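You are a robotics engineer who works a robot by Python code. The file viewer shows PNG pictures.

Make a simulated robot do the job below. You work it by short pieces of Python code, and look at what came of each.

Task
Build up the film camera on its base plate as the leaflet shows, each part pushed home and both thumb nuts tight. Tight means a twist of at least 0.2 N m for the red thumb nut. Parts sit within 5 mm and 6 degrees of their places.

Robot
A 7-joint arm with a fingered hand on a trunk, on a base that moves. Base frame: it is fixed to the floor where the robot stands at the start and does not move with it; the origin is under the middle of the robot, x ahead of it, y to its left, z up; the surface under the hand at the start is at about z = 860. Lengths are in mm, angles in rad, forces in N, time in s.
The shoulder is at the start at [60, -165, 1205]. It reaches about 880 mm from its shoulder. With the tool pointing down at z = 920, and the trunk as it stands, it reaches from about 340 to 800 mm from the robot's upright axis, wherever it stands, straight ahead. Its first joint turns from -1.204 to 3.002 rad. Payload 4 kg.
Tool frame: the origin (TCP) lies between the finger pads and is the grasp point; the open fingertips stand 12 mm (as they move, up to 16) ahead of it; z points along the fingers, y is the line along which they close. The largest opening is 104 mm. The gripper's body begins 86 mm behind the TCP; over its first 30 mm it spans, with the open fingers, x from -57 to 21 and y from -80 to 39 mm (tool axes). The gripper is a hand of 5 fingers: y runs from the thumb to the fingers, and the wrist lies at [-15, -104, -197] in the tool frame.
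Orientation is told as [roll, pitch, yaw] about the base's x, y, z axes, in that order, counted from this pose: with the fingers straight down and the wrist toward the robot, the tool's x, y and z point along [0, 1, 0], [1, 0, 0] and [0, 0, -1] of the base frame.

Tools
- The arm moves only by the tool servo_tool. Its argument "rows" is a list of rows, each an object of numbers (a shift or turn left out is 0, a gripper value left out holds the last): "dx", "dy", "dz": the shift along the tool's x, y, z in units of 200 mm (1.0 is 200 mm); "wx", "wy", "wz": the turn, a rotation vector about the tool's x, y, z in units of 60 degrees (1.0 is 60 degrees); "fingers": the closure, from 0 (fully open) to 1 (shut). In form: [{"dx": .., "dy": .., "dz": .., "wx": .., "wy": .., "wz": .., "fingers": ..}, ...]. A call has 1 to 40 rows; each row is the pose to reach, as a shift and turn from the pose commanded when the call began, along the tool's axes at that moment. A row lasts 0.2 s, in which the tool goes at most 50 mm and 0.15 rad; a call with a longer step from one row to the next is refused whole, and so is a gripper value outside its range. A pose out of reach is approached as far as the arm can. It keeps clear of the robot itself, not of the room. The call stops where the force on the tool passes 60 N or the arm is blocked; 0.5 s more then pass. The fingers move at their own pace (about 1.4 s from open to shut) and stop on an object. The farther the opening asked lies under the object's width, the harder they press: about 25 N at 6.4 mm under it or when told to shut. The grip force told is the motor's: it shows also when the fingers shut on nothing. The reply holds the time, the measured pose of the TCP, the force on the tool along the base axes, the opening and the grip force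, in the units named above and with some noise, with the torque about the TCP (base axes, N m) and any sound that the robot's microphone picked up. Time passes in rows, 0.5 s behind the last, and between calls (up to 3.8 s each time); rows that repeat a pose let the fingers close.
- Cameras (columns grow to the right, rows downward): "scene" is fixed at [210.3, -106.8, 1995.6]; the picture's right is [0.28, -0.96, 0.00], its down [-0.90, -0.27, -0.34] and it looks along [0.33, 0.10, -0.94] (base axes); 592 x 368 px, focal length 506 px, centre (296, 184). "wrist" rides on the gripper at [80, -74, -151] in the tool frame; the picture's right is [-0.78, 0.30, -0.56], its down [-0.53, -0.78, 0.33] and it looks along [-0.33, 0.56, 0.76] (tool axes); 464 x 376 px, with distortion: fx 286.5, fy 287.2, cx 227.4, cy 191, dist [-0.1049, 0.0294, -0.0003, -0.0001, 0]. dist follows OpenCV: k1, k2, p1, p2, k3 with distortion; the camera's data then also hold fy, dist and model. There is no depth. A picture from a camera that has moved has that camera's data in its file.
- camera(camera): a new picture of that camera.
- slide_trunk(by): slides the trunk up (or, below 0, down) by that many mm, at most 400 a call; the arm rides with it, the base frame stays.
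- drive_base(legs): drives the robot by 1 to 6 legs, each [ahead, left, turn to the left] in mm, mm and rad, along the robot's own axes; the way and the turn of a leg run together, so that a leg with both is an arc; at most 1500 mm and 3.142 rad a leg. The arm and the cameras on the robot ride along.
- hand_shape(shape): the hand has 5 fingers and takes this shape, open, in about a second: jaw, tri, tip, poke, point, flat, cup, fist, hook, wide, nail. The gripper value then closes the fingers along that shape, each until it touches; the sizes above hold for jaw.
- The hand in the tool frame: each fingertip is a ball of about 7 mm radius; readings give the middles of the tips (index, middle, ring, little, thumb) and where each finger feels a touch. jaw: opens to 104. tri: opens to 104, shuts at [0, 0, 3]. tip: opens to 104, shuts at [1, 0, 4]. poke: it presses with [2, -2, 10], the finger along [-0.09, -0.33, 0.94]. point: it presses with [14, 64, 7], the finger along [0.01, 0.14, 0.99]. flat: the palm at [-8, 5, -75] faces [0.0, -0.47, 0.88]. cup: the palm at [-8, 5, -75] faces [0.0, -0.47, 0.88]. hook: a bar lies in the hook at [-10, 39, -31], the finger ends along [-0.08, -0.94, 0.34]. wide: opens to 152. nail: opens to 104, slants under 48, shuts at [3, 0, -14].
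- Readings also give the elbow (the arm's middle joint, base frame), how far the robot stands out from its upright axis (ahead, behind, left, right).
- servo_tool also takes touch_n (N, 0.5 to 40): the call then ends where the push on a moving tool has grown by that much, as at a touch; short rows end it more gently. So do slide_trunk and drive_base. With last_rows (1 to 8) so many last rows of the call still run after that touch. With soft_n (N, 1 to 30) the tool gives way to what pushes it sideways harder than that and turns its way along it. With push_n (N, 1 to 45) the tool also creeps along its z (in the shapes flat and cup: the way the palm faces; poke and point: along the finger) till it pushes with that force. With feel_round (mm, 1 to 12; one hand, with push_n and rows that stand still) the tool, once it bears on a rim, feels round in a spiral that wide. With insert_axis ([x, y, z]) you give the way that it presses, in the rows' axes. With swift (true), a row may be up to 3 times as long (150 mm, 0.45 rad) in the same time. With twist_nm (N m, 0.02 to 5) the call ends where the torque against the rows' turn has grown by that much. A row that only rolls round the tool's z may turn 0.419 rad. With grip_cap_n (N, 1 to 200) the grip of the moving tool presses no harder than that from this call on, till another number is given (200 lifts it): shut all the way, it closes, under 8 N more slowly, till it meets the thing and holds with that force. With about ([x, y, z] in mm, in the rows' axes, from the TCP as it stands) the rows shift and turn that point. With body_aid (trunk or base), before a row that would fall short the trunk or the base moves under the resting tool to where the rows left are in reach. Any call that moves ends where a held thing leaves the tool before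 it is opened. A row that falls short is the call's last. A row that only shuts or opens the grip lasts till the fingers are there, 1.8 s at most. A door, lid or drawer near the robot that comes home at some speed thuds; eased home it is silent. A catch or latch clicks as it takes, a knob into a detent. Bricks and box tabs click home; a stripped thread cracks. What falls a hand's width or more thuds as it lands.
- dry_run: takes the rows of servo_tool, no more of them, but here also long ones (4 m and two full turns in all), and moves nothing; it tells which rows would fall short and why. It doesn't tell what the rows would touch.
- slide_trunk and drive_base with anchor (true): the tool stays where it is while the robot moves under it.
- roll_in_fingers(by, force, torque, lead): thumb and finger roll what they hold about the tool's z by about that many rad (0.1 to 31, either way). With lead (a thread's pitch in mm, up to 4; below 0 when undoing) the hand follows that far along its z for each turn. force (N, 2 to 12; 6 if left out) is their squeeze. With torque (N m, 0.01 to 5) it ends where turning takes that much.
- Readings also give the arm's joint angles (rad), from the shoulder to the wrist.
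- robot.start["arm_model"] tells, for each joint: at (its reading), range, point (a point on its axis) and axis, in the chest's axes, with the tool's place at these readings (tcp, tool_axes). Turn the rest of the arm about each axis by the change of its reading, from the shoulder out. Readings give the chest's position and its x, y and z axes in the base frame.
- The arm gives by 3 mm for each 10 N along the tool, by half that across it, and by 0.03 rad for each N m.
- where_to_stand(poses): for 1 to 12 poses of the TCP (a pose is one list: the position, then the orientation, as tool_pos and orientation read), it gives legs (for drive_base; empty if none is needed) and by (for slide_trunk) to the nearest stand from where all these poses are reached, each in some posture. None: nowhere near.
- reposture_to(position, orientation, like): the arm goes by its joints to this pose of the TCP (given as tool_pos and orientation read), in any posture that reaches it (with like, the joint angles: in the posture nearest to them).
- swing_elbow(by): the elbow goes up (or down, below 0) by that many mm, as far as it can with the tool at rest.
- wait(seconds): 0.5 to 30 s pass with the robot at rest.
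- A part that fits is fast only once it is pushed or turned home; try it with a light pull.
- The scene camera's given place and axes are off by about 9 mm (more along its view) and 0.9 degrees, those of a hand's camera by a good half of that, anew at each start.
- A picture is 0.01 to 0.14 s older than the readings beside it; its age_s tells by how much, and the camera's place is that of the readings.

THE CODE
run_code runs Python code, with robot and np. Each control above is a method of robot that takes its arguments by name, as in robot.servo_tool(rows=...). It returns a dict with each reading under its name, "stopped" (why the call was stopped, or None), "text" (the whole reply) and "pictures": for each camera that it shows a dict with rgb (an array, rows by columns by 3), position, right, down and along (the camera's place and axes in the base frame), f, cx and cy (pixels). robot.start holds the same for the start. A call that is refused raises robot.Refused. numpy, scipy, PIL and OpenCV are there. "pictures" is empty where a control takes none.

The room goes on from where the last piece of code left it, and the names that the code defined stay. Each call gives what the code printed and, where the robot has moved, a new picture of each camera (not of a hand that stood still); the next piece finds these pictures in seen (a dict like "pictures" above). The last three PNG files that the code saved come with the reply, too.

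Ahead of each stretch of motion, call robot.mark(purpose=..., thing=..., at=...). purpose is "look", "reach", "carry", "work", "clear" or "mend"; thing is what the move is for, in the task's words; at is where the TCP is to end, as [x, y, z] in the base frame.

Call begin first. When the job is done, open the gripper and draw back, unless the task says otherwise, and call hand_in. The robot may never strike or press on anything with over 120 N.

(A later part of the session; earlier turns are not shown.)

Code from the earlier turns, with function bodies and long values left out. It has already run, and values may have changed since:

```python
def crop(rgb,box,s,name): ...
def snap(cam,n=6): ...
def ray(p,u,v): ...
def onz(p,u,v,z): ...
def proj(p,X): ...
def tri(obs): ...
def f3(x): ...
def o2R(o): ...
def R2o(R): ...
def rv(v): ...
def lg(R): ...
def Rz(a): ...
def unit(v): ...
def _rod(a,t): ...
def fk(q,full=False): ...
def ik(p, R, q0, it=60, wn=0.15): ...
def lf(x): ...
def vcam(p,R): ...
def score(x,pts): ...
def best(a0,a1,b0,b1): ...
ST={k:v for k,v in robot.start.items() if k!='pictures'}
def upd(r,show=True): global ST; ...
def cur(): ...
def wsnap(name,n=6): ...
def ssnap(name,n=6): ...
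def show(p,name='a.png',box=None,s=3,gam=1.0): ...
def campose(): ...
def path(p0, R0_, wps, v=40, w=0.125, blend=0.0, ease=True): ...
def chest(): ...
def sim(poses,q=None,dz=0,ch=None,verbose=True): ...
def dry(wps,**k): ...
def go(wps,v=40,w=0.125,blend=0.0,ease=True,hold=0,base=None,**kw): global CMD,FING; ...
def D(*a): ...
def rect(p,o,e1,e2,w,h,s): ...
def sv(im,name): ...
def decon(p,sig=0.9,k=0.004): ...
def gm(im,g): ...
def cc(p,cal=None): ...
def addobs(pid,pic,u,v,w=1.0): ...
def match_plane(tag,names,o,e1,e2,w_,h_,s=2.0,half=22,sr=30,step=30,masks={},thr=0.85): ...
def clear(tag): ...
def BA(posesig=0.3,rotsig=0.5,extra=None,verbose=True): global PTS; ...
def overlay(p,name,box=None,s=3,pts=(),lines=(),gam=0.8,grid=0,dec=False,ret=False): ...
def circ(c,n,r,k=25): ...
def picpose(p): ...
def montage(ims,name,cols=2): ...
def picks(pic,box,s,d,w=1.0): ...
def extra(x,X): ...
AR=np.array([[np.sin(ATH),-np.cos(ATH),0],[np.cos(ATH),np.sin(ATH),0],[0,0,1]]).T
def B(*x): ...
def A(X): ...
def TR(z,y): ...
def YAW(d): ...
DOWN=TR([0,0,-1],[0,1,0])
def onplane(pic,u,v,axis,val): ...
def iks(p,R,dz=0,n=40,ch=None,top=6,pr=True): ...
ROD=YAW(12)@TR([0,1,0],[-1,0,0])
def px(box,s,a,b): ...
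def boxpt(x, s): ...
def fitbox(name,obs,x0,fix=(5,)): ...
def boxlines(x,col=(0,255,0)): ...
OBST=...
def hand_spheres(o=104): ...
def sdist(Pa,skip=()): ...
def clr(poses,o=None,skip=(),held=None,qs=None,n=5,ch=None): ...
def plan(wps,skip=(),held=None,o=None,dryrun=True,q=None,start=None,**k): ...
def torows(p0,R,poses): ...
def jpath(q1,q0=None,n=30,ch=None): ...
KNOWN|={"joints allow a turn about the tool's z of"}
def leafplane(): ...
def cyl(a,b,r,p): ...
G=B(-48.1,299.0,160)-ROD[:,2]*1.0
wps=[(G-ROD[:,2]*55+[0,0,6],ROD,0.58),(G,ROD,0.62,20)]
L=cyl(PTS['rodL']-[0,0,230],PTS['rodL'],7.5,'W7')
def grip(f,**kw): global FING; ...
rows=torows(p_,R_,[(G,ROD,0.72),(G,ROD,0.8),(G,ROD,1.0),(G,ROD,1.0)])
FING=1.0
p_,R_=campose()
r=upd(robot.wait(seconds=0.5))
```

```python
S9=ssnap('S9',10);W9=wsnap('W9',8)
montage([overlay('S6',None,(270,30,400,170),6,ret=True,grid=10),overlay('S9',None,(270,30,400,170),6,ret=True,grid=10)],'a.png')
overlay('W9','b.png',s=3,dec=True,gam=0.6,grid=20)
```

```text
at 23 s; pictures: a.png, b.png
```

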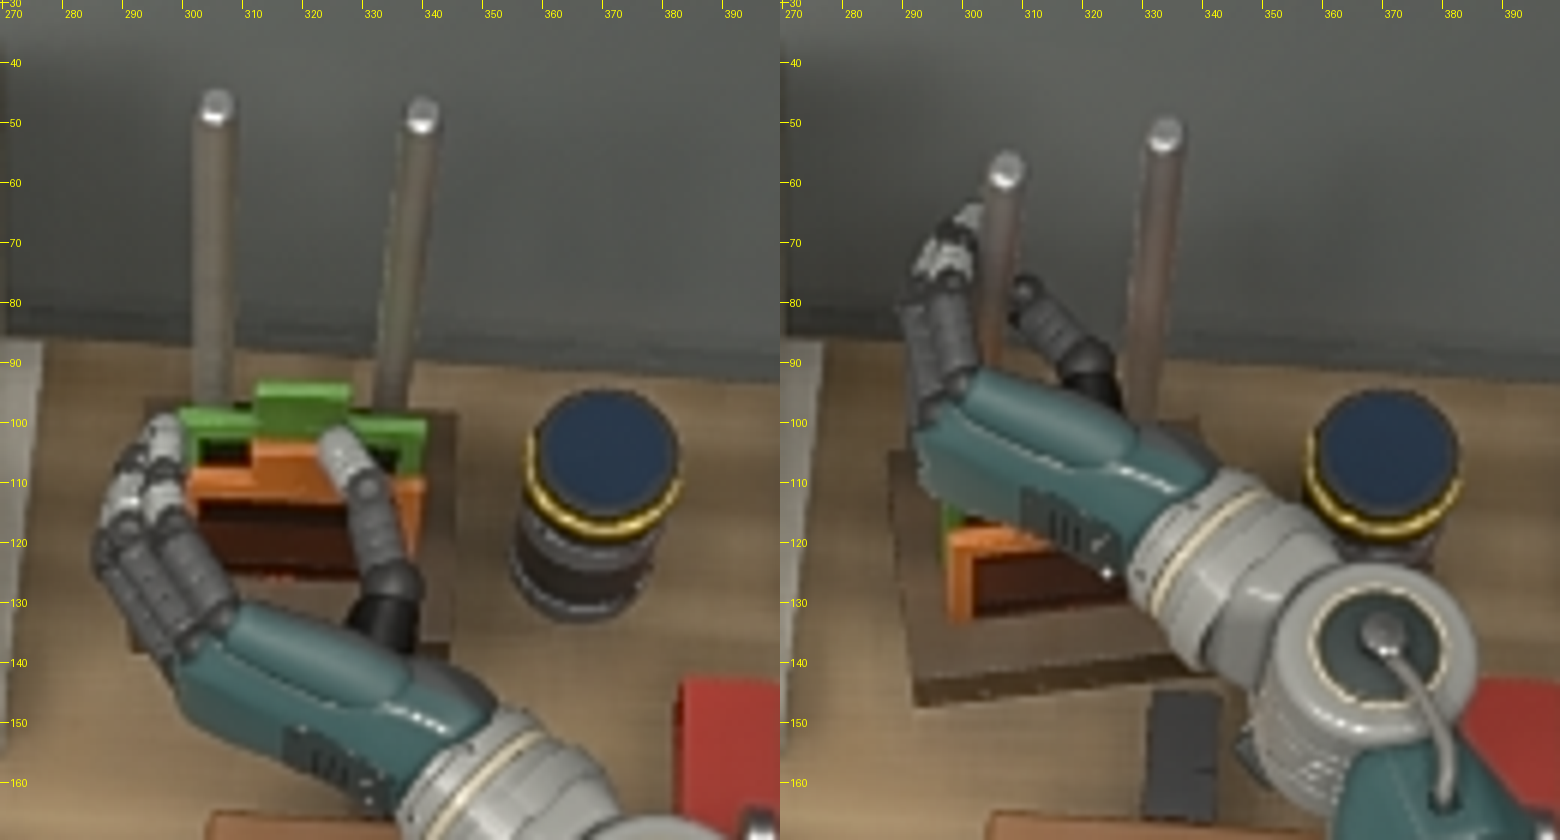

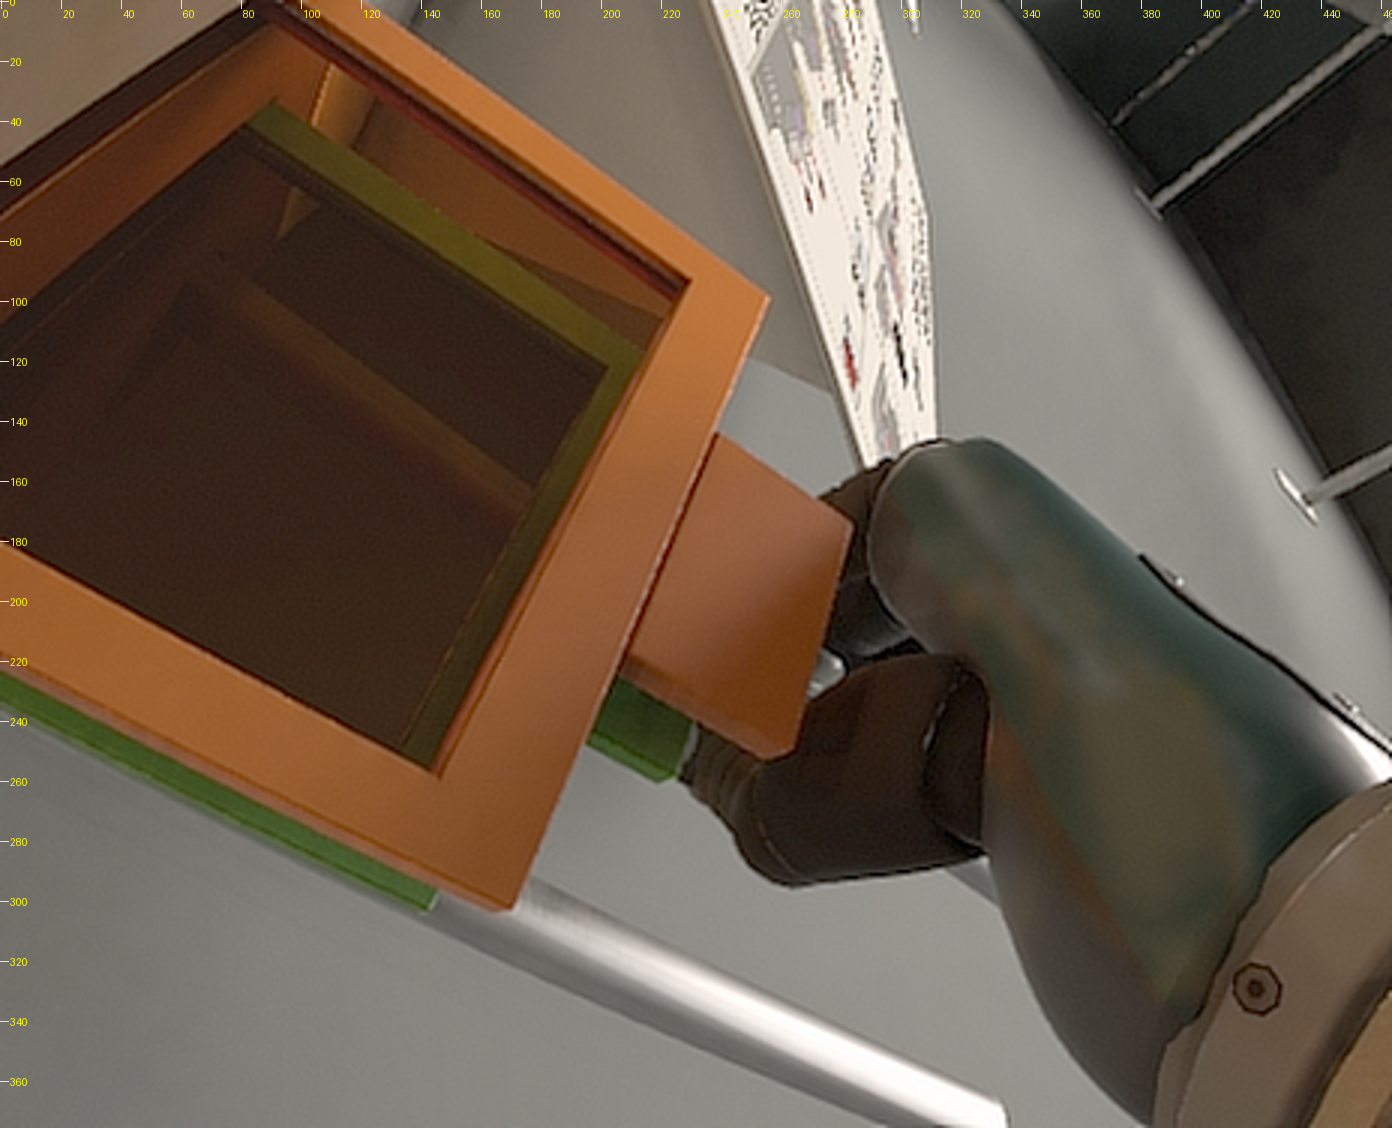

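```python
robot.mark(purpose='mend',thing='rod',at=B(-46,278,160))
KNOWN|={'mean force'}
grip(0.6)
S10=ssnap('S10',10);W10=wsnap('W10',8)
overlay('S10','a.png',(270,30,370,160),9,grid=10)
overlay('W10','b.png',(100,60,400,376),4,dec=True,gam=0.6,grid=20)
```

```text
t 24.2 pos [801.8, 63.8, 1022.5] ori [-89.8   0.5 112.9] F [0.8, 0.0, -0.2] T [0.0, -0.01, 0.03] open 40.0 grip 0.0 | stop: None 
  tips [[5.8, 28.5, 4.0], [-11.6, 28.2, 3.7], [-28.6, 28.1, 0.7], [-43.1, 30.0, -11.6], [0.6, -27.8, 2.7]]
at 24 s; pictures: scene, wrist, a.png, b.png
```

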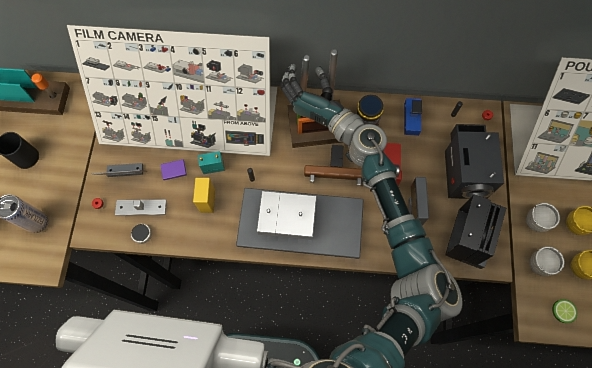

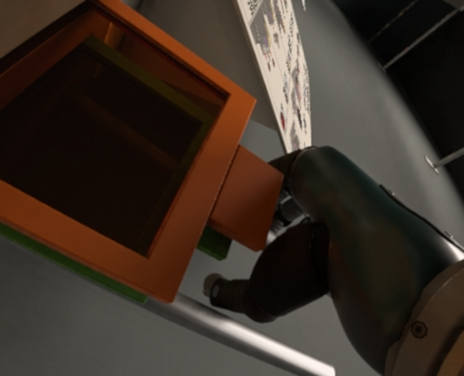

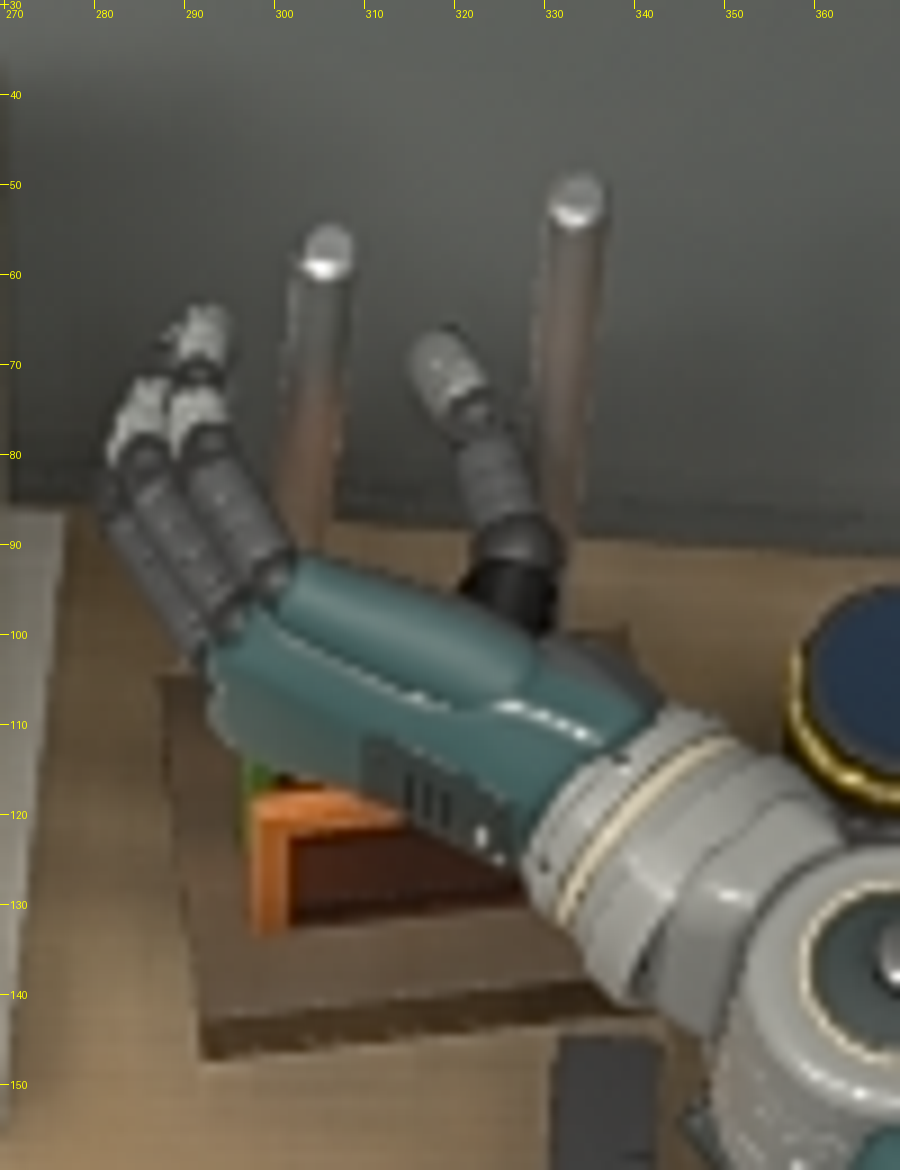

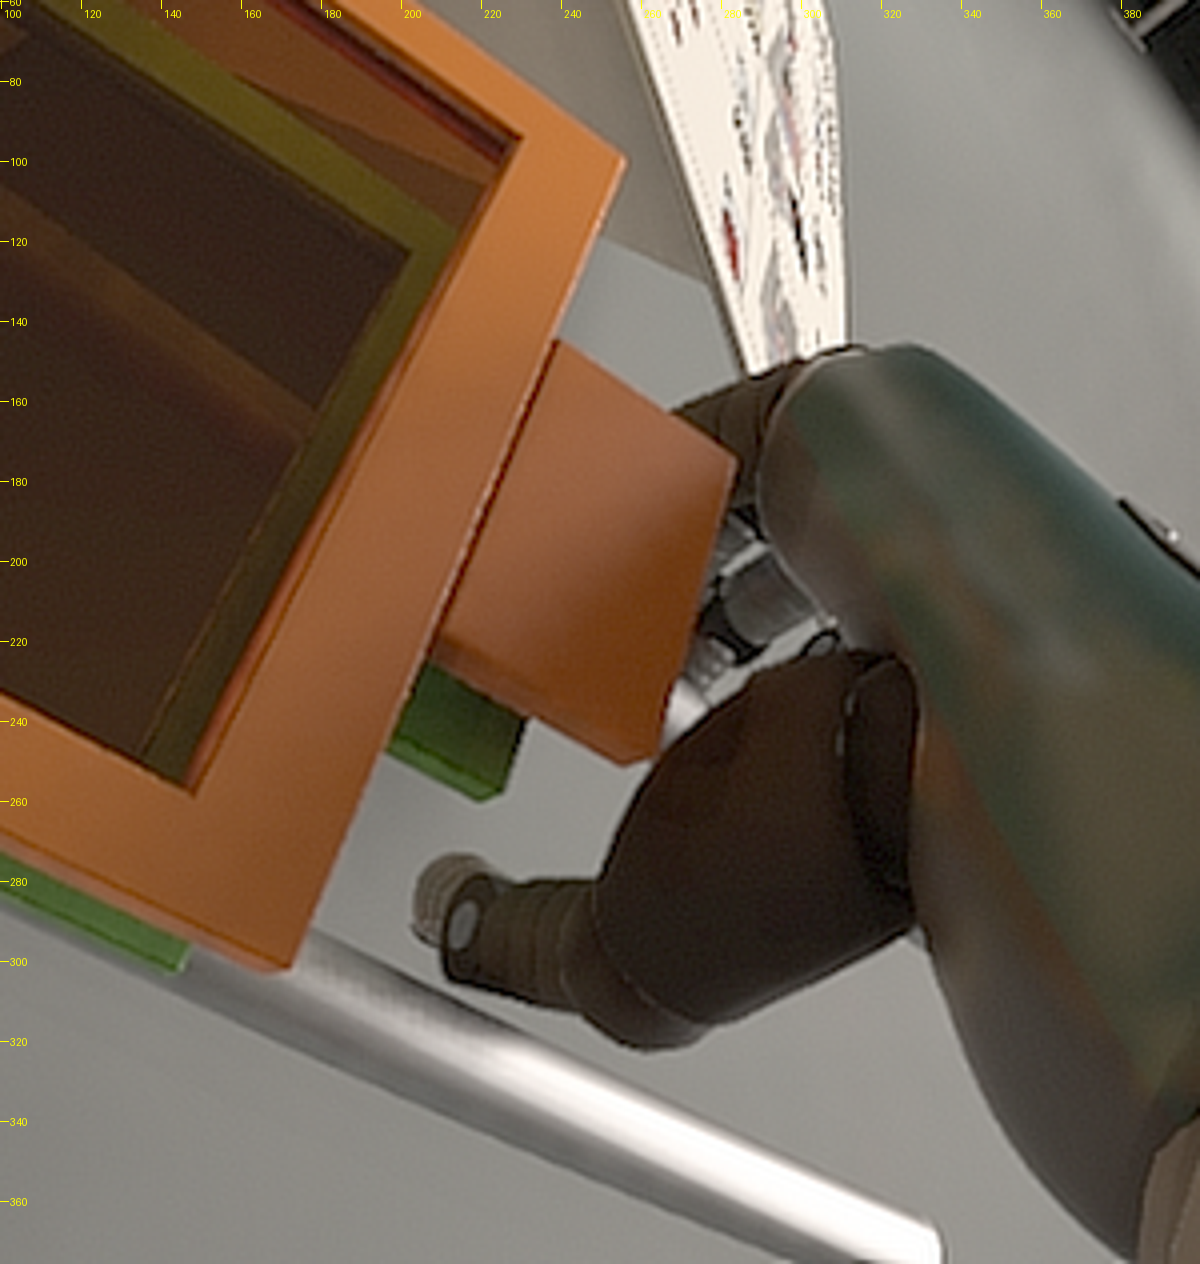

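```python
def rigid2(a,b):
    a=np.array(a)[:,:2];b=np.array(b)[:,:2];ma,mb=a.mean(0),b.mean(0);H=(a-ma).T@(b-mb);th=np.arctan2(H[0,1]-H[1,0],H[0,0]+H[1,1])
    R=Rz(th)[:2,:2];print('turn',np.degrees(th),'res',np.abs((a-ma)@R.T+mb-b).max());return lambda p:np.r_[R@(np.array(p)[:2]-ma)+mb,p[2:]],np.degrees(th)
a=[onplane('S0',*px((230,30),6,*q),2,h) for q,h in(((372,652),0),((387,397),24),((698,412),24),((369,625),24))]
b=[onplane('S10',*px((270,30),9,*q),2,h) for q,h in(((203,1060),0),((160,677),24),((628,630),24),((197,1023),24))]
print(np.array(a));Tr,th=rigid2(a,b)
for k in('rack','orange','orangetab','green','greentab','rodL','rodR'):
    OBST[k][:2]=Tr(OBST[k][:2]);OBST[k][2]+=th;print(k,OBST[k][:3])
tL=onplane('S10',*px((270,30),9,329,250),2,252.3);tR=onplane('S10',*px((270,30),9,576,199),2,252.3);print(tL,tR)
bL=np.r_[OBST['rodL'][:2],14];bR=np.r_[OBST['rodR'][:2],14]
L=cyl(B(bL),B(tL),7.5,'W10')+cyl(B(bR),B(tR),7.5,'W10')
overlay('W10','b.png',(0,40,400,376),4,dec=True,gam=0.45,grid=20,lines=L)
overlay('S10','a.png',(270,30,370,160),9,grid=10,lines=cyl(B(bL),B(tL),7.5,'S10')+cyl(B(bR),B(tR),7.5,'S10'))
```

```text
[[-72.5 210.7   0. ]
 [-76.7 314.7  24. ]
 [ 50.8 319.6  24. ]
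 [-73.3 211.3  24. ]]
turn 9.578408724601216 res 0.3579513640215737
rack [-17.7 253.2  12.4]
orange [-12.4 224.7  12.4]
orangetab [-12.4 224.7  12.4]
green [-17.7 248.6  12.4]
greentab [-17.7 248.6  12.4]
rodL [-59.6 277.8   9.6]
rodR [  9.1 292.2   9.6]
[-44.4 274.5 252.3] [  9.4 292.9 252.3]
at 24 s; pictures: b.png, a.png
```

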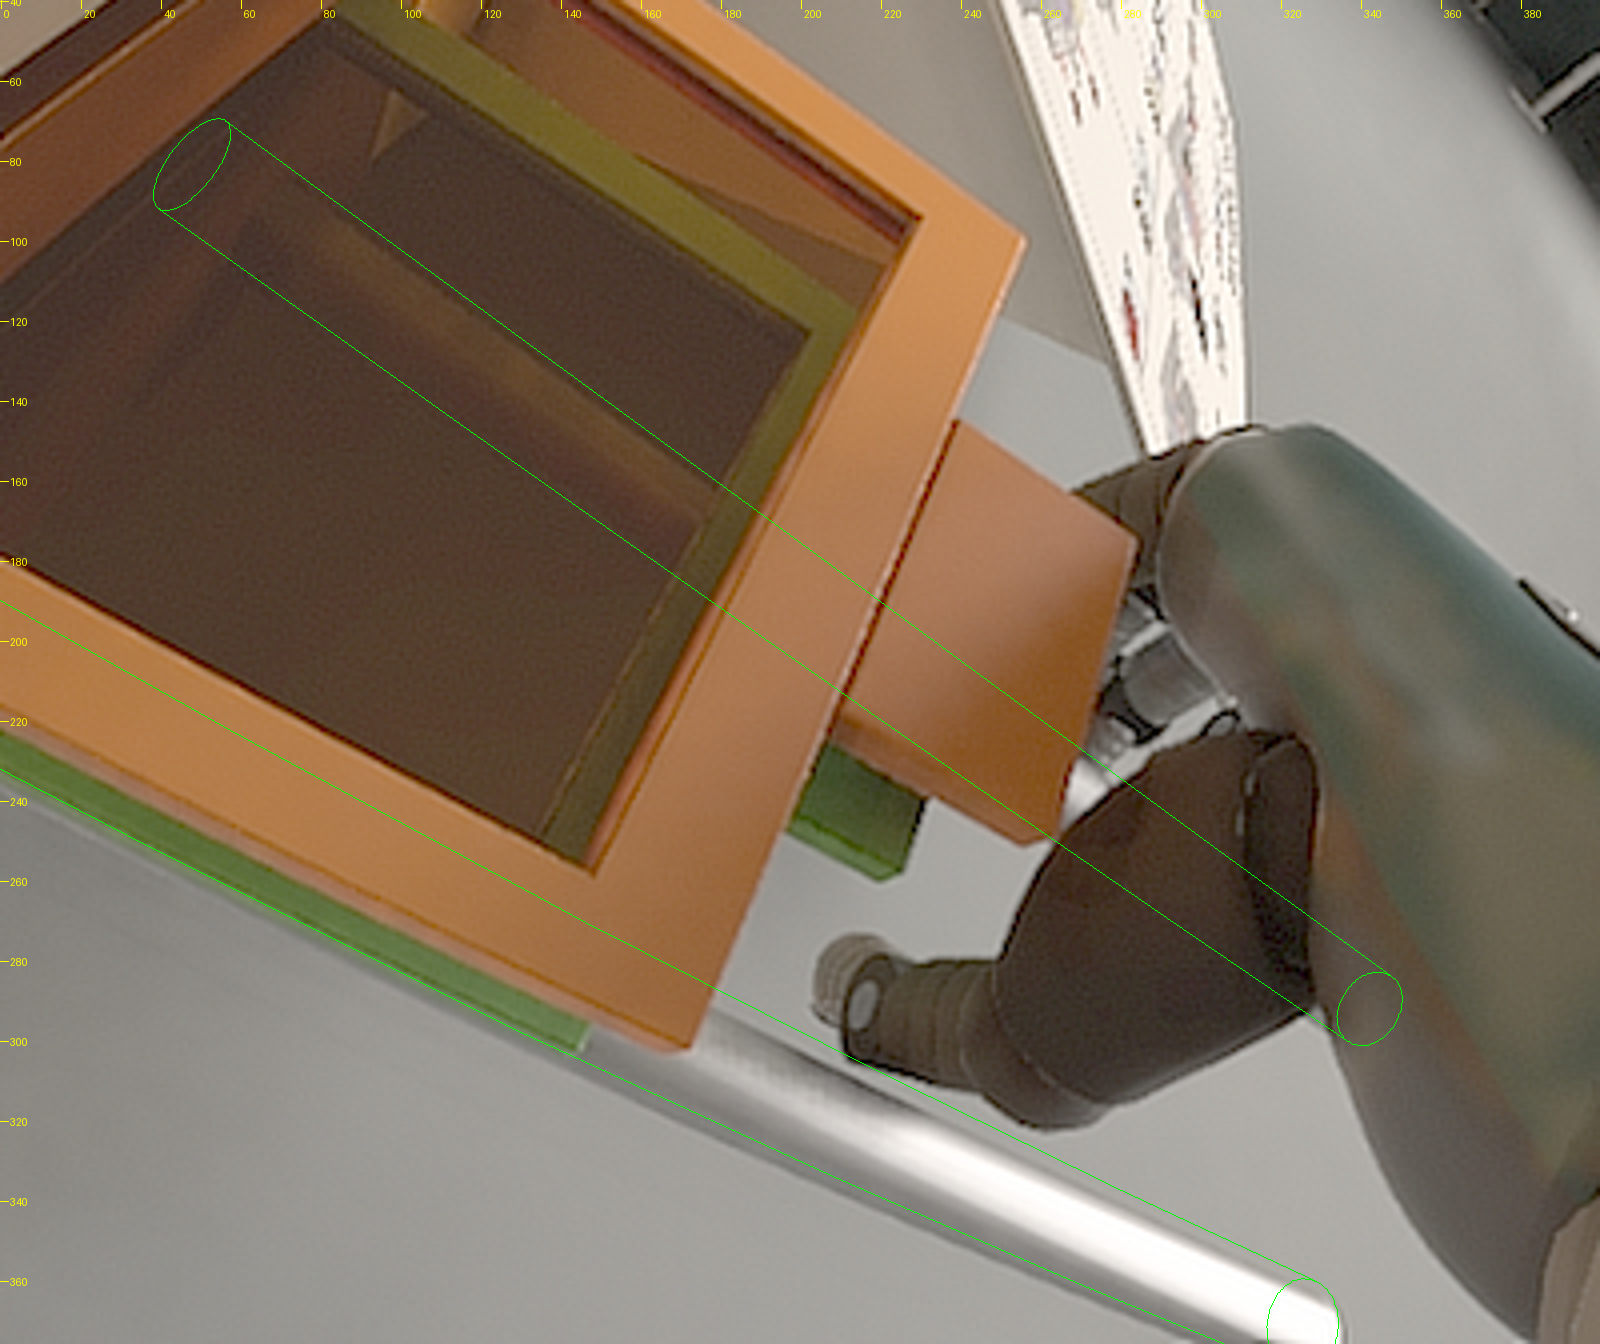

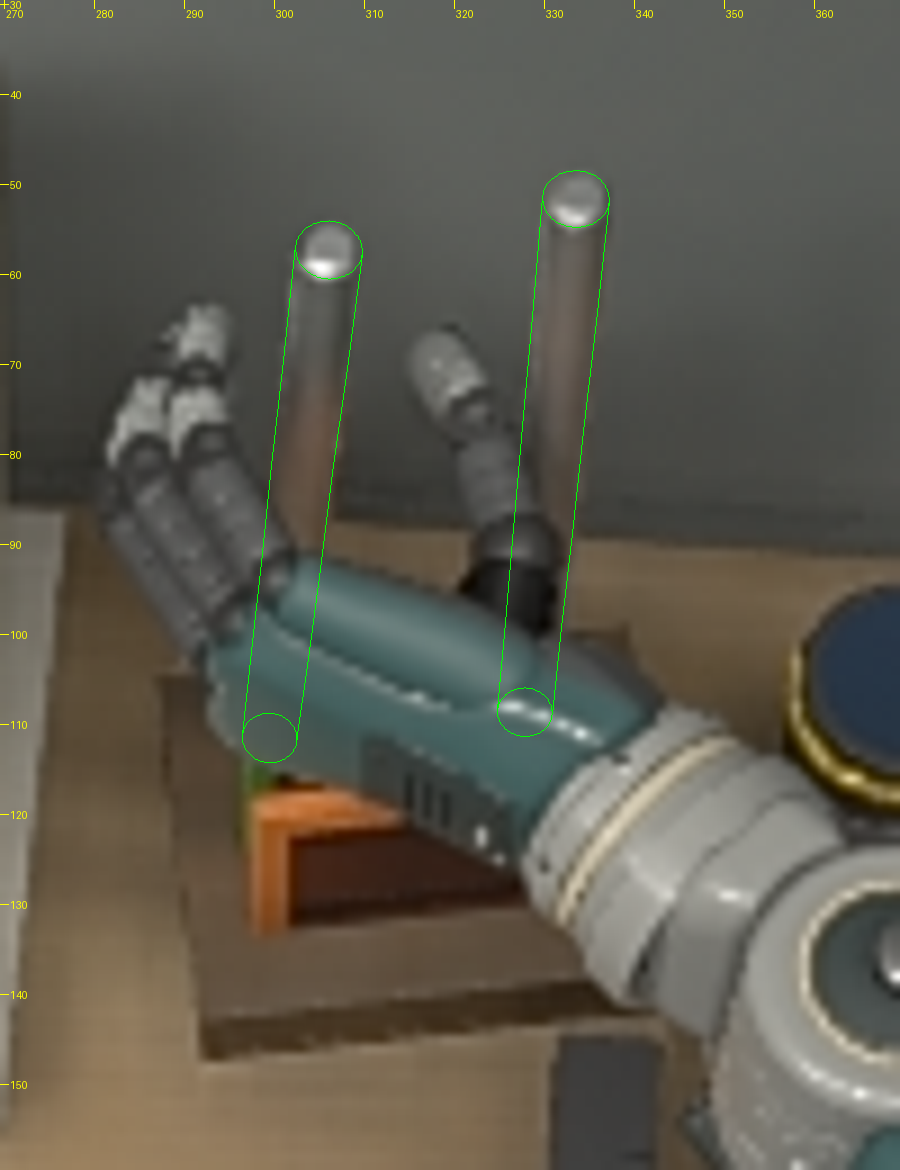

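```python
def TRx(x,z):
    x=unit(x);z=np.array(z,float);z=unit(z-x*(z@x));return AR@np.array([x,np.cross(z,x),z]).T
ctr=bL+(tL-bL)*(160-14)/(252.3-14)
RG1=TRx(bL-tL,ROD[:,2]@AR);G=B(ctr)-RG1[:,1]*0.9-RG1[:,2]*3.5
robot.mark(purpose='mend',thing='rod',at=G)
go([(G,RG1,0.7)],v=15)
p_,R_=campose();print('rod in tool',(B(ctr)-RG1[:,1]*0.9-p_)@R_)
W11=wsnap('W11',8);overlay('W11','b.png',(0,40,400,376),4,dec=True,gam=0.45,grid=20,lines=cyl(B(bL)-RG1[:,1]*0.9,B(tL)-RG1[:,1]*0.9,7.5,'W11'))
```

```text
t 25.4 pos [773.9, 62.3, 1022.6] ori [-91.7  -3.7 113. ] F [-0.4, -0.8, -0.1] T [0.01, 0.0, -0.01] open 30.3 grip 0.0 | stop: None 
  at [ 773.7   63.  1023.8] [-91.6  -3.8 113.1] err [-1.4  1.5  0.9] [ 0.4  0.1 -0.1]
rod in tool [ 0.8 -1.9  4.2]
at 25 s; pictures: scene, wrist, b.png
```

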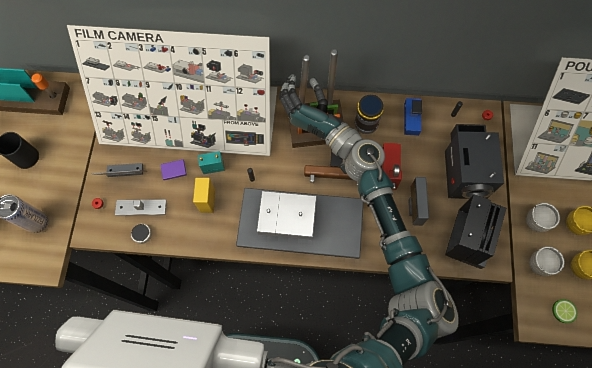

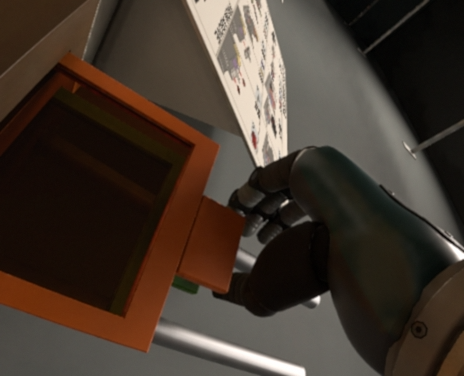

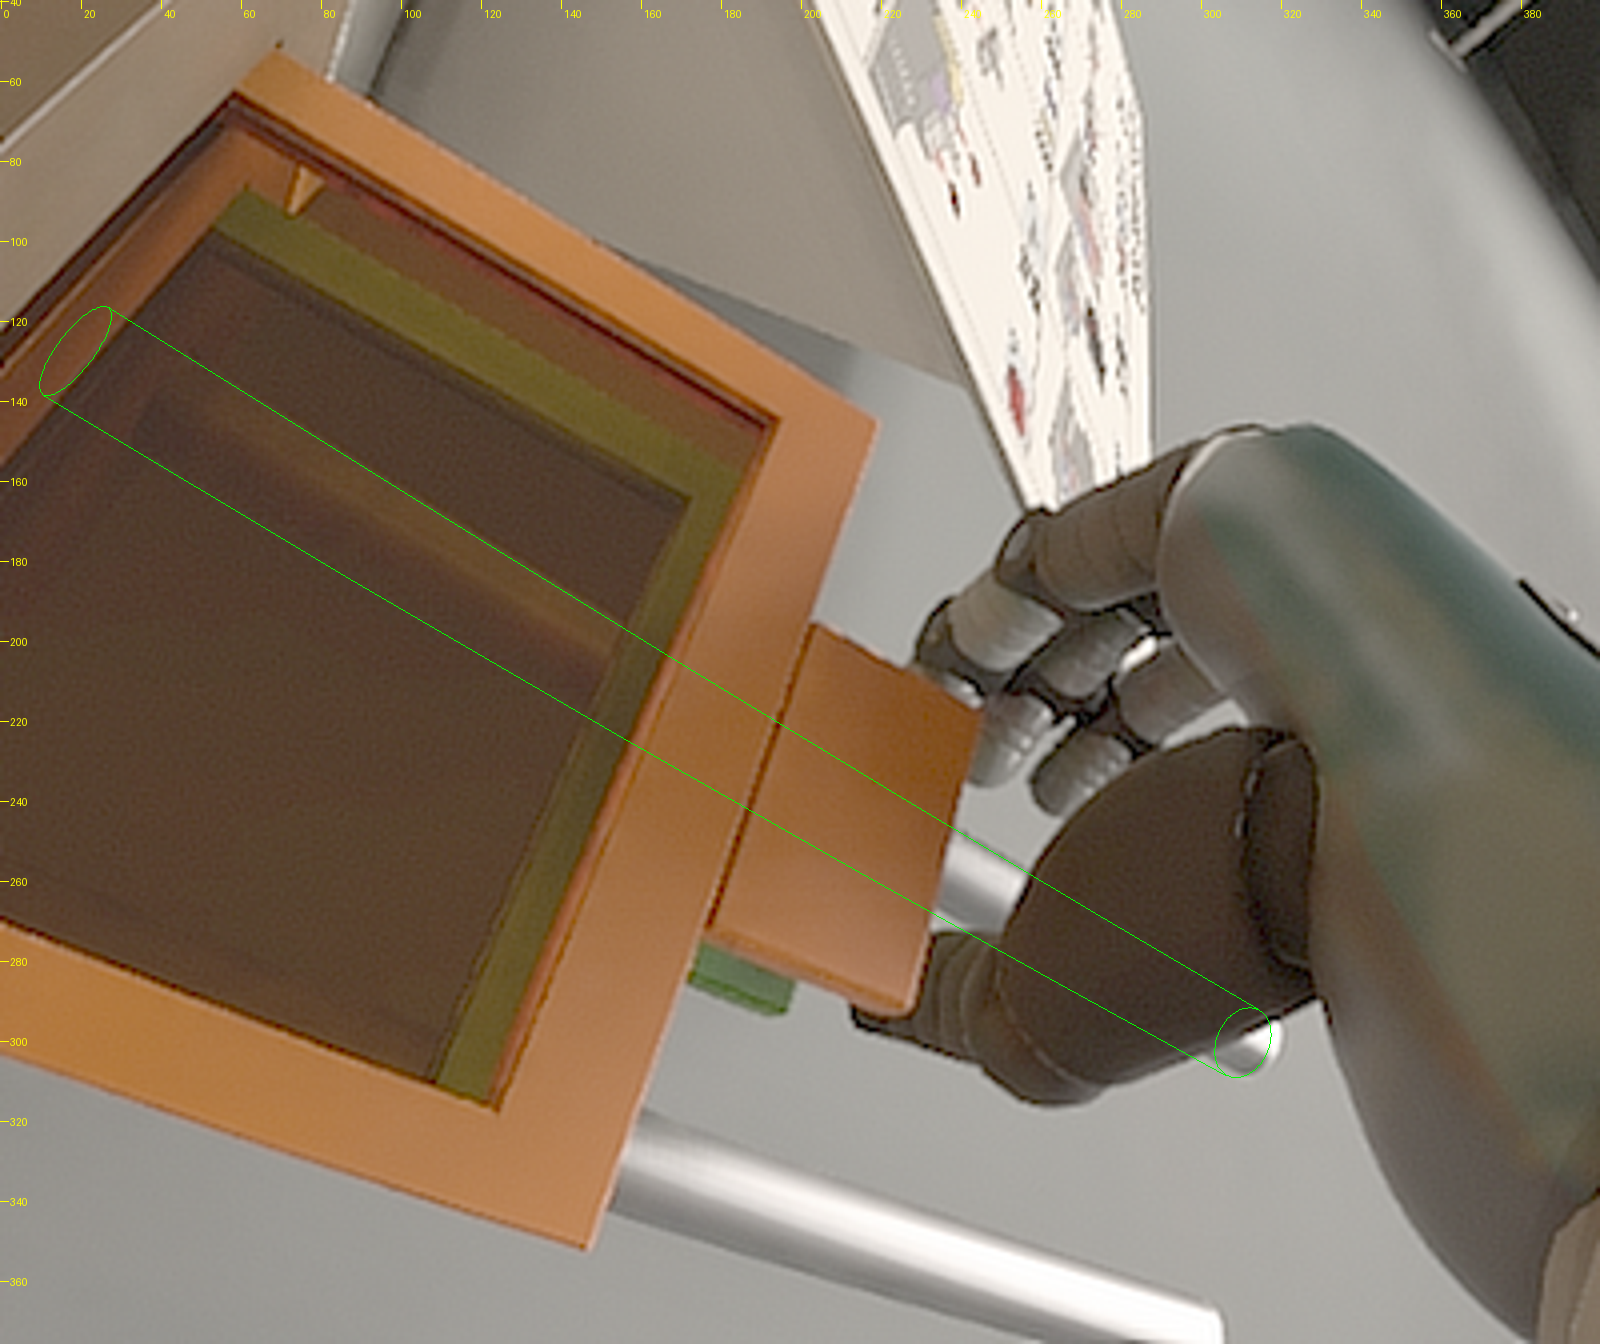

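```python
KNOWN|={'touch'}
def tips(): print('  tips',ST['fingertips'],'\n  touch',ST.get('touch'),'meanF',ST.get('mean force'))
r=upd(robot.servo_tool(rows=[dict(dy=-1.2/200,dz=0.5/200,fingers=0.7)]+[dict(dy=-1.2/200,dz=0.5/200,fingers=1.0)]*5,grip_cap_n=5));FING=1.0;tips()
```

```text
t 27.3 pos [775.2, 61.3, 1021.9] ori [-91.8  -3.4 113. ] F [-0.2, -0.2, 0.0] T [-0.06, -0.03, 0.0] open 8.0 grip 5.0 | stop: None 
  tips [[6.2, 10.7, 3.7], [-11.1, 10.6, 3.9], [-27.9, 8.8, 0.2], [-42.1, 6.7, -12.5], [0.7, -15.4, 2.5]] 
  touch [[6.0, 5.2, 5.6], [-10.8, 4.4, 3.9], [-26.6, 3.8, 3.5], None, [0.3, -8.3, 5.0]] meanF [0.29, 0.13, 0.43]
at 27 s; pictures: scene, wrist
```

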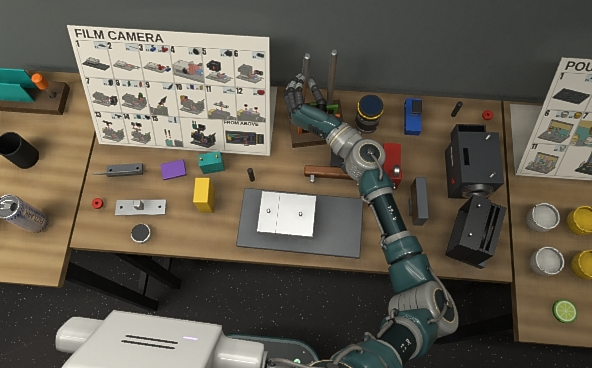

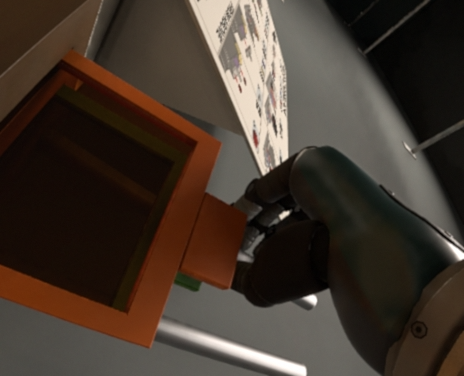

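```python
r=upd(robot.servo_tool(rows=[dict(fingers=1.0)]*4,grip_cap_n=15));tips()
W12=wsnap('W12',8);S12=ssnap('S12',8)
p_,R_=campose();t2=onplane('S12',*px((270,30),9,329,250),2,252.3)
overlay('W12','b.png',(150,150,400,350),5,dec=True,gam=0.5,grid=20,lines=cyl(p_+R_@[150,-2,4],p_+R_@[-92,-2,4],7.5,'W12'))
overlay('S12','a.png',(270,30,370,130),9,grid=10,lines=cyl(p_+R_@[150,-2,4],p_+R_@[-92,-2,4],7.5,'S12'))
```

```text
t 28.2 pos [775.2, 61.4, 1022.4] ori [-91.8  -3.4 113. ] F [-0.2, -0.2, 1.8] T [-0.02, -0.06, 0.0] open 5.6 grip 15.0 | stop: None 
  tips [[7.0, 10.4, 4.9], [-10.0, 9.7, 4.4], [-27.3, 8.7, -0.4], [-41.7, 5.0, -13.7], [-0.2, -13.9, 3.5]] 
  touch [[6.4, 5.4, 4.7], [-10.0, 5.8, 5.7], [-26.9, 4.3, 3.6], None, [-0.3, -9.7, 5.1]] meanF [-0.03, -0.19, 1.36]
at 28 s; pictures: scene, wrist, b.png, a.png
```

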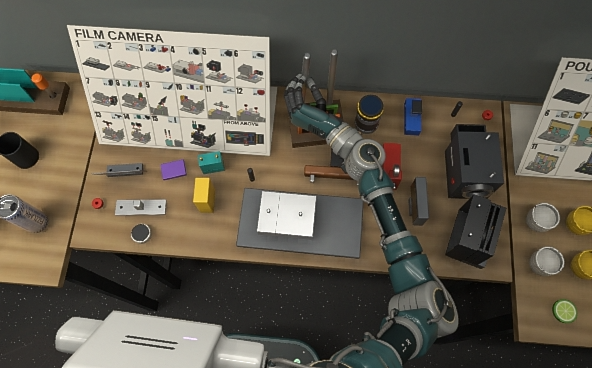

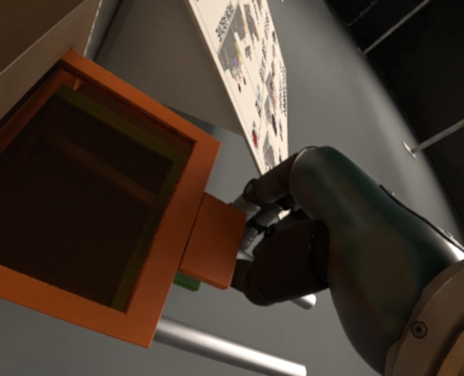

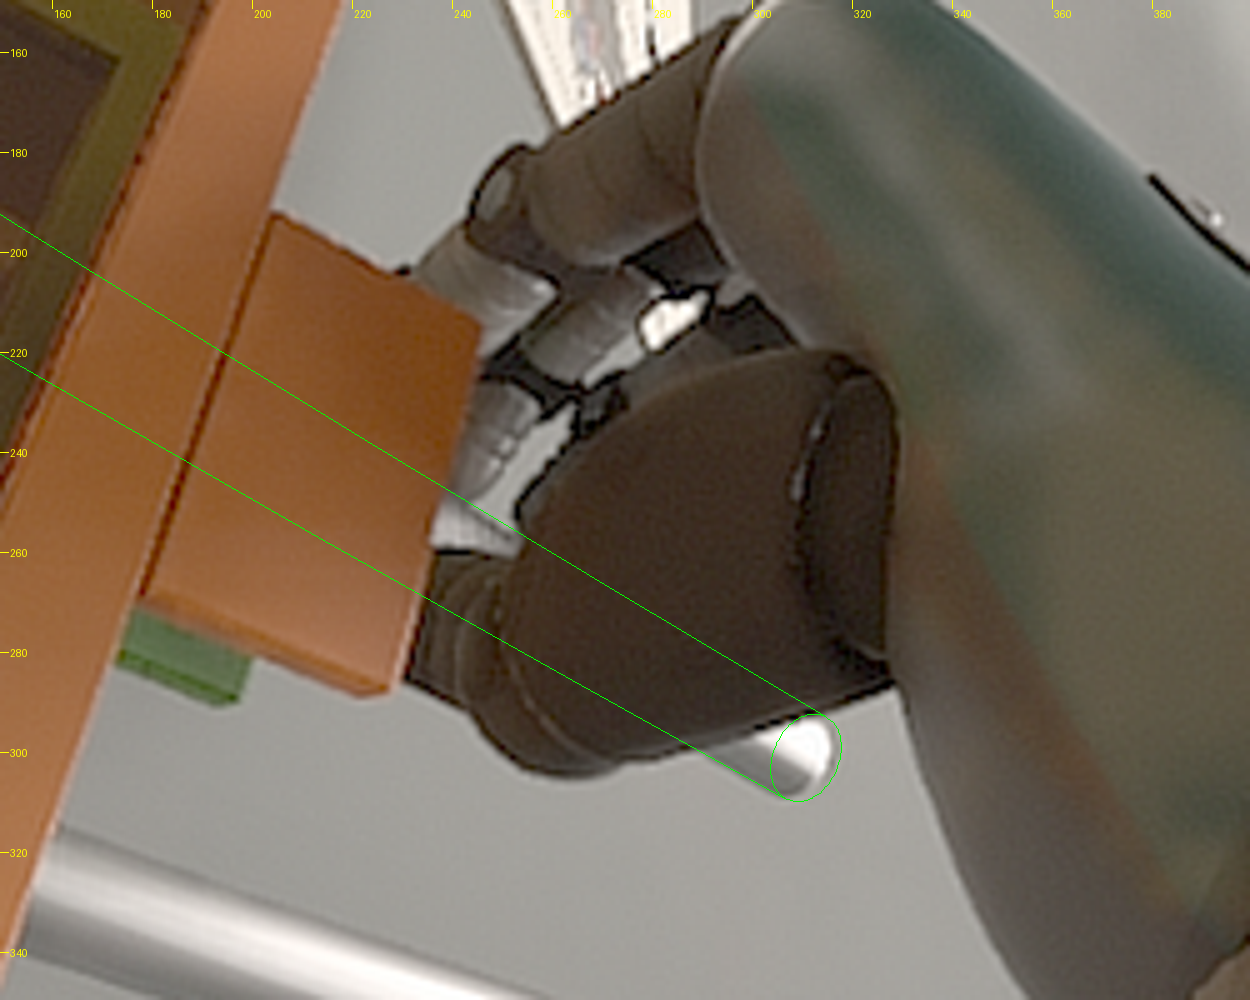

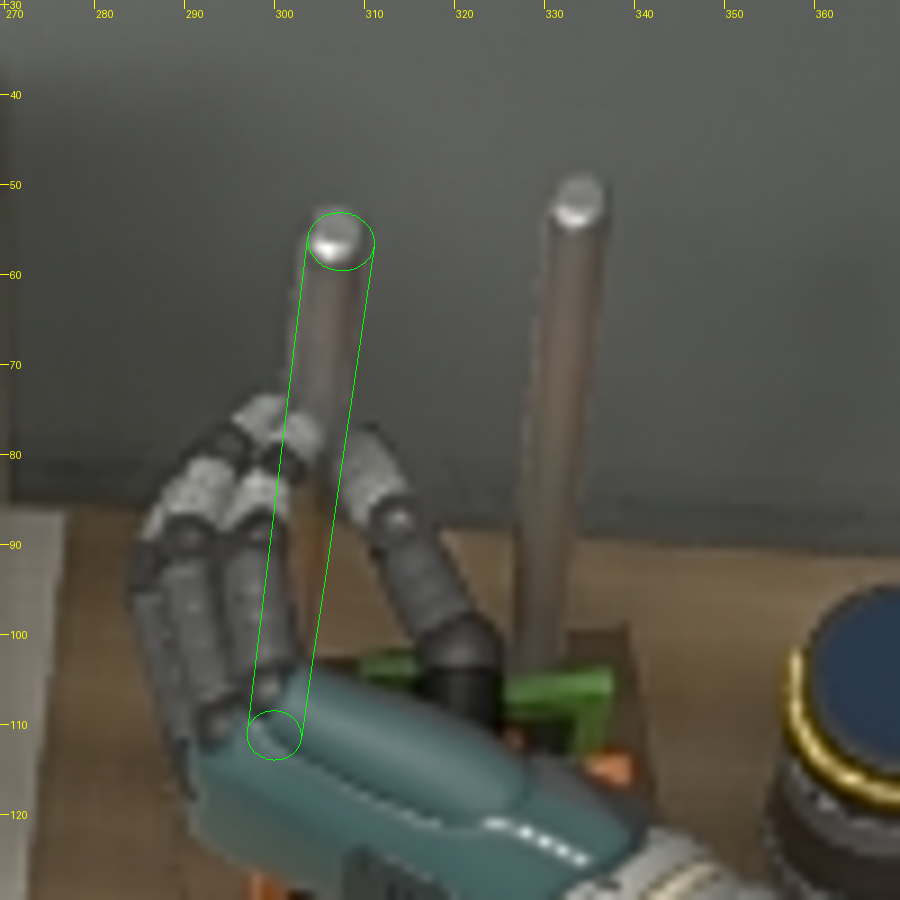

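```python
RODH=np.array([[x,-2,5,8] for x in np.linspace(-92,158,14)])
p_,R_=campose()
M1=(B(190,15,150),YAW(42)@DOWN)
wps=[(p_-R_[:,0]*32,R_,1.0,14),(p_-R_[:,0]*135,R_,1.0),(B(40,185,295),rv(0.35*lg(M1[1]@R_.T))@R_,1.0),M1]
ps,qs=plan(wps,held=RODH,o=15,skip=('rodL','rack','table'),dryrun=False)
clr(ps[8:],o=15,held=RODH,skip=('rodL',))
_=plan(wps+[(B(185,-30,75),DOWN),(B(80,-30,53),DOWN)],held=RODH,o=15,skip=('rodL','rack','bridge','table'))
```

```text
rows 21 err 28.3 q [2.02, 1.59, -2.26, 1.99, 1.74, -0.75, -0.46] margin [0.65, 0.97, 0.02, 0.4, 1.12, 1.26, 2.32] elbowA [ 379.3 -345.8  418.9]
clear: [('greentab', 2, 'row6', 's42'), ('orangetab', 6, 'row6', 's42'), ('handle', 13, 'row0', 's27'), ('green', 19, 'row6', 's42'), ('orange', 21, 'row6', 's42')]
clear: [('orangetab', 43, 'row0', 's42'), ('body', 47, 'row12', 's29'), ('orange', 52, 'row0', 's42'), ('hood', 54, 'row12', 's29'), ('monitor', 55, 'row12', 's31')]
rows 30 err 37.1 q [1.48, 1.25, -2.2, 2.35, 0.27, -1.01, 1.62] margin [0.64, 0.91, 0.02, 0.17, 1.16, 0.99, 1.38] elbowA [ 356.4 -239.9  403.1]
clear: [('greentab', 0, 'row6', 's42'), ('orangetab', 8, 'row6', 's42'), ('hood', 10, 'row25', 's29'), ('monitor', 11, 'row24', 's10'), ('handle', 13, 'row0', 's27')]
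every row is in reach
at 28 s; pictures: scene, wrist
```

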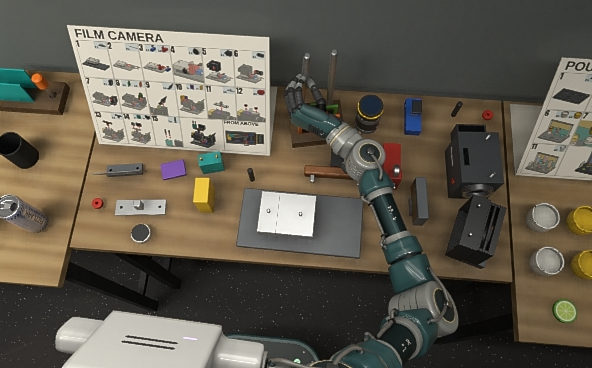

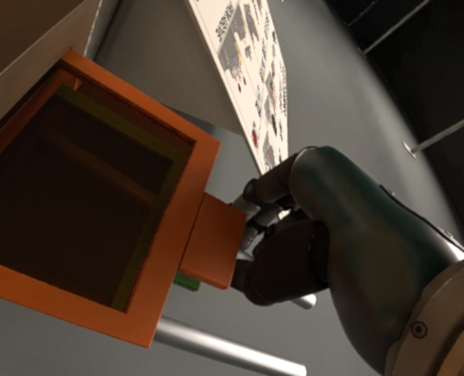

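```python
for yw,tl in((0,0.35),(20,0.35),(-12,0.35)):
    M1=(B(190,15,150),YAW(30)@DOWN)
    Ru=YAW(yw)@R_
    wps=[(p_-R_[:,0]*32,R_,1.0,14),(p_-R_[:,0]*150,Ru,1.0),(B(40,195,305),rv(tl*lg(M1[1]@Ru.T))@Ru,1.0),M1]
    ps,qs=plan(wps,held=RODH,o=15,skip=('rodL','rack','table'),dryrun=False)
    print(np.round(np.array(qs)[::2,[2,4,5,6]],2).T.tolist())
```

```text
rows 22 err 0.0 q [1.94, 1.62, -2.18, 2.07, 1.49, -0.72, -0.08] margin [0.84, 0.95, 0.22, 0.35, 1.38, 1.29, 2.34] elbowA [ 379.6 -355.5  415.7]
clear: [('handle', 13, 'row0', 's27'), ('greentab', 13, 'row6', 's42'), ('orangetab', 14, 'row0', 's21'), ('rodR', 21, 'row3', 's19'), ('green', 26, 'row3', 's40')]
[[-0.65, -0.7, -0.84, -1.08, -1.53, -1.92, -2.16, -2.31, -2.34, -2.28, -2.21], [-0.66, -0.67, -0.68, -0.65, -0.45, -0.07, 0.28, 0.64, 1.0, 1.26, 1.45], [0.44, 0.38, 0.27, 0.08, -0.14, -0.24, -0.31, -0.37, -0.47, -0.59, -0.7], [-0.11, -0.02, 0.19, 0.47, 0.66, 0.61, 0.51, 0.33, 0.12, -0.01, -0.07]]
rows 24 err 607.2 q [2.01, 1.62, -2.25, 2.06, -1.66, 0.72, 2.98] margin [0.02, 0.95, 0.02, 0.1, 1.0, 1.23, 0.02] elbowA [ 379.5 -355.7  414.3]
clear: [('handle', 13, 'row0', 's27'), ('orangetab', 14, 'row0', 's21'), ('greentab', 14, 'row6', 's42'), ('rodR', 16, 'row4', 's19'), ('green', 24, 'row4', 's42')]
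[[-0.65, -0.7, -0.76, -0.8, -0.88, -1.08, -1.51, -2.44, -2.55, -2.48, -2.36, -2.28], [-0.66, -0.66, -0.62, -0.6, -0.6, -0.66, -0.86, -1.25, -0.69, -1.82, -1.75, -1.67], [0.44, 0.41, 0.65, 0.72, 0.49, 0.29, 0.14, -0.01, 0.02, 0.39, 0.57, 0.7], [-0.11, -0.03, 0.12, 0.3, 0.59, 0.93, 1.42, 2.1, 1.59, 2.94, 2.98, 2.98]]
rows 22 err 0.0 q [1.43, 1.61, -1.69, 2.07, 1.5, -0.69, -0.08] margin [1.45, 0.96, 0.87, 0.33, 1.37, 1.31, 2.69] elbowA [ 379.7 -353.6  423. ]
clear: [('handle', 12, 'row0', 's27'), ('orangetab', 14, 'row0', 's21'), ('greentab', 15, 'row6', 's42'), ('rodR', 22, 'row2', 's19'), ('green', 26, 'row2', 's38')]
[[-0.65, -0.7, -0.93, -1.31, -1.48, -1.58, -1.62, -1.65, -1.67, -1.68, -1.69], [-0.66, -0.67, -0.69, -0.46, -0.13, 0.2, 0.45, 0.68, 0.94, 1.2, 1.45], [0.44, 0.37, 0.04, -0.27, -0.42, -0.51, -0.57, -0.6, -0.62, -0.65, -0.69], [-0.11, -0.03, 0.21, 0.31, 0.3, 0.26, 0.25, 0.22, 0.16, 0.06, -0.05]]
at 28 s; pictures: none, as the robot has not moved
```

```python
robot.mark(purpose='carry',thing='rod',at=B(80,-30,53))
Ru=YAW(-12)@R_
r=go([(p_-R_[:,0]*32,R_,1.0,14),(p_-R_[:,0]*152,Ru,1.0,30)]);tips();print(ST['joint angles'],A(ST['elbow']))
S13=ssnap('S13',8);W13=wsnap('W13',8)
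p_,R_=campose()
overlay('W13','b.png',s=3,dec=True,gam=0.6,grid=20,lines=cyl(p_+R_@[158,-2,5],p_+R_@[-92,-2,5],7.5,'W13'))
overlay('S13','a.png',(260,0,390,160),7,grid=10,lines=cyl(p_+R_@[158,-2,5],p_+R_@[-92,-2,5],7.5,'S13'))
```

```text
t 30.2 pos [774.5, 50.9, 1174.4] ori [-91.7  -3.5 101.1] F [1.1, -0.3, -1.6] T [-0.02, -0.01, 0.0] open 5.1 grip 15.0 | stop: None 
  at [ 773.8   51.3 1174.9] [-91.7  -3.7 101.2] err [-2.2 -0.5 -0.8] [-0.  -0.1  0. ]
  tips [[6.1, 9.7, 5.2], [-11.0, 9.7, 4.6], [-26.7, 7.2, -0.3], [-41.7, 5.0, -13.7], [1.4, -13.4, 3.1]] 
  touch [[5.4, 5.5, 5.0], [-9.8, 5.5, 5.4], [-26.7, 2.8, 3.8], None, [1.1, -8.7, 5.3]] meanF None
[1.038, 0.883, -1.196, 1.787, -0.538, -0.201, 0.223] [ 289.4 -157.5  315.2]
at 30 s; pictures: scene, wrist, b.png, a.png
```

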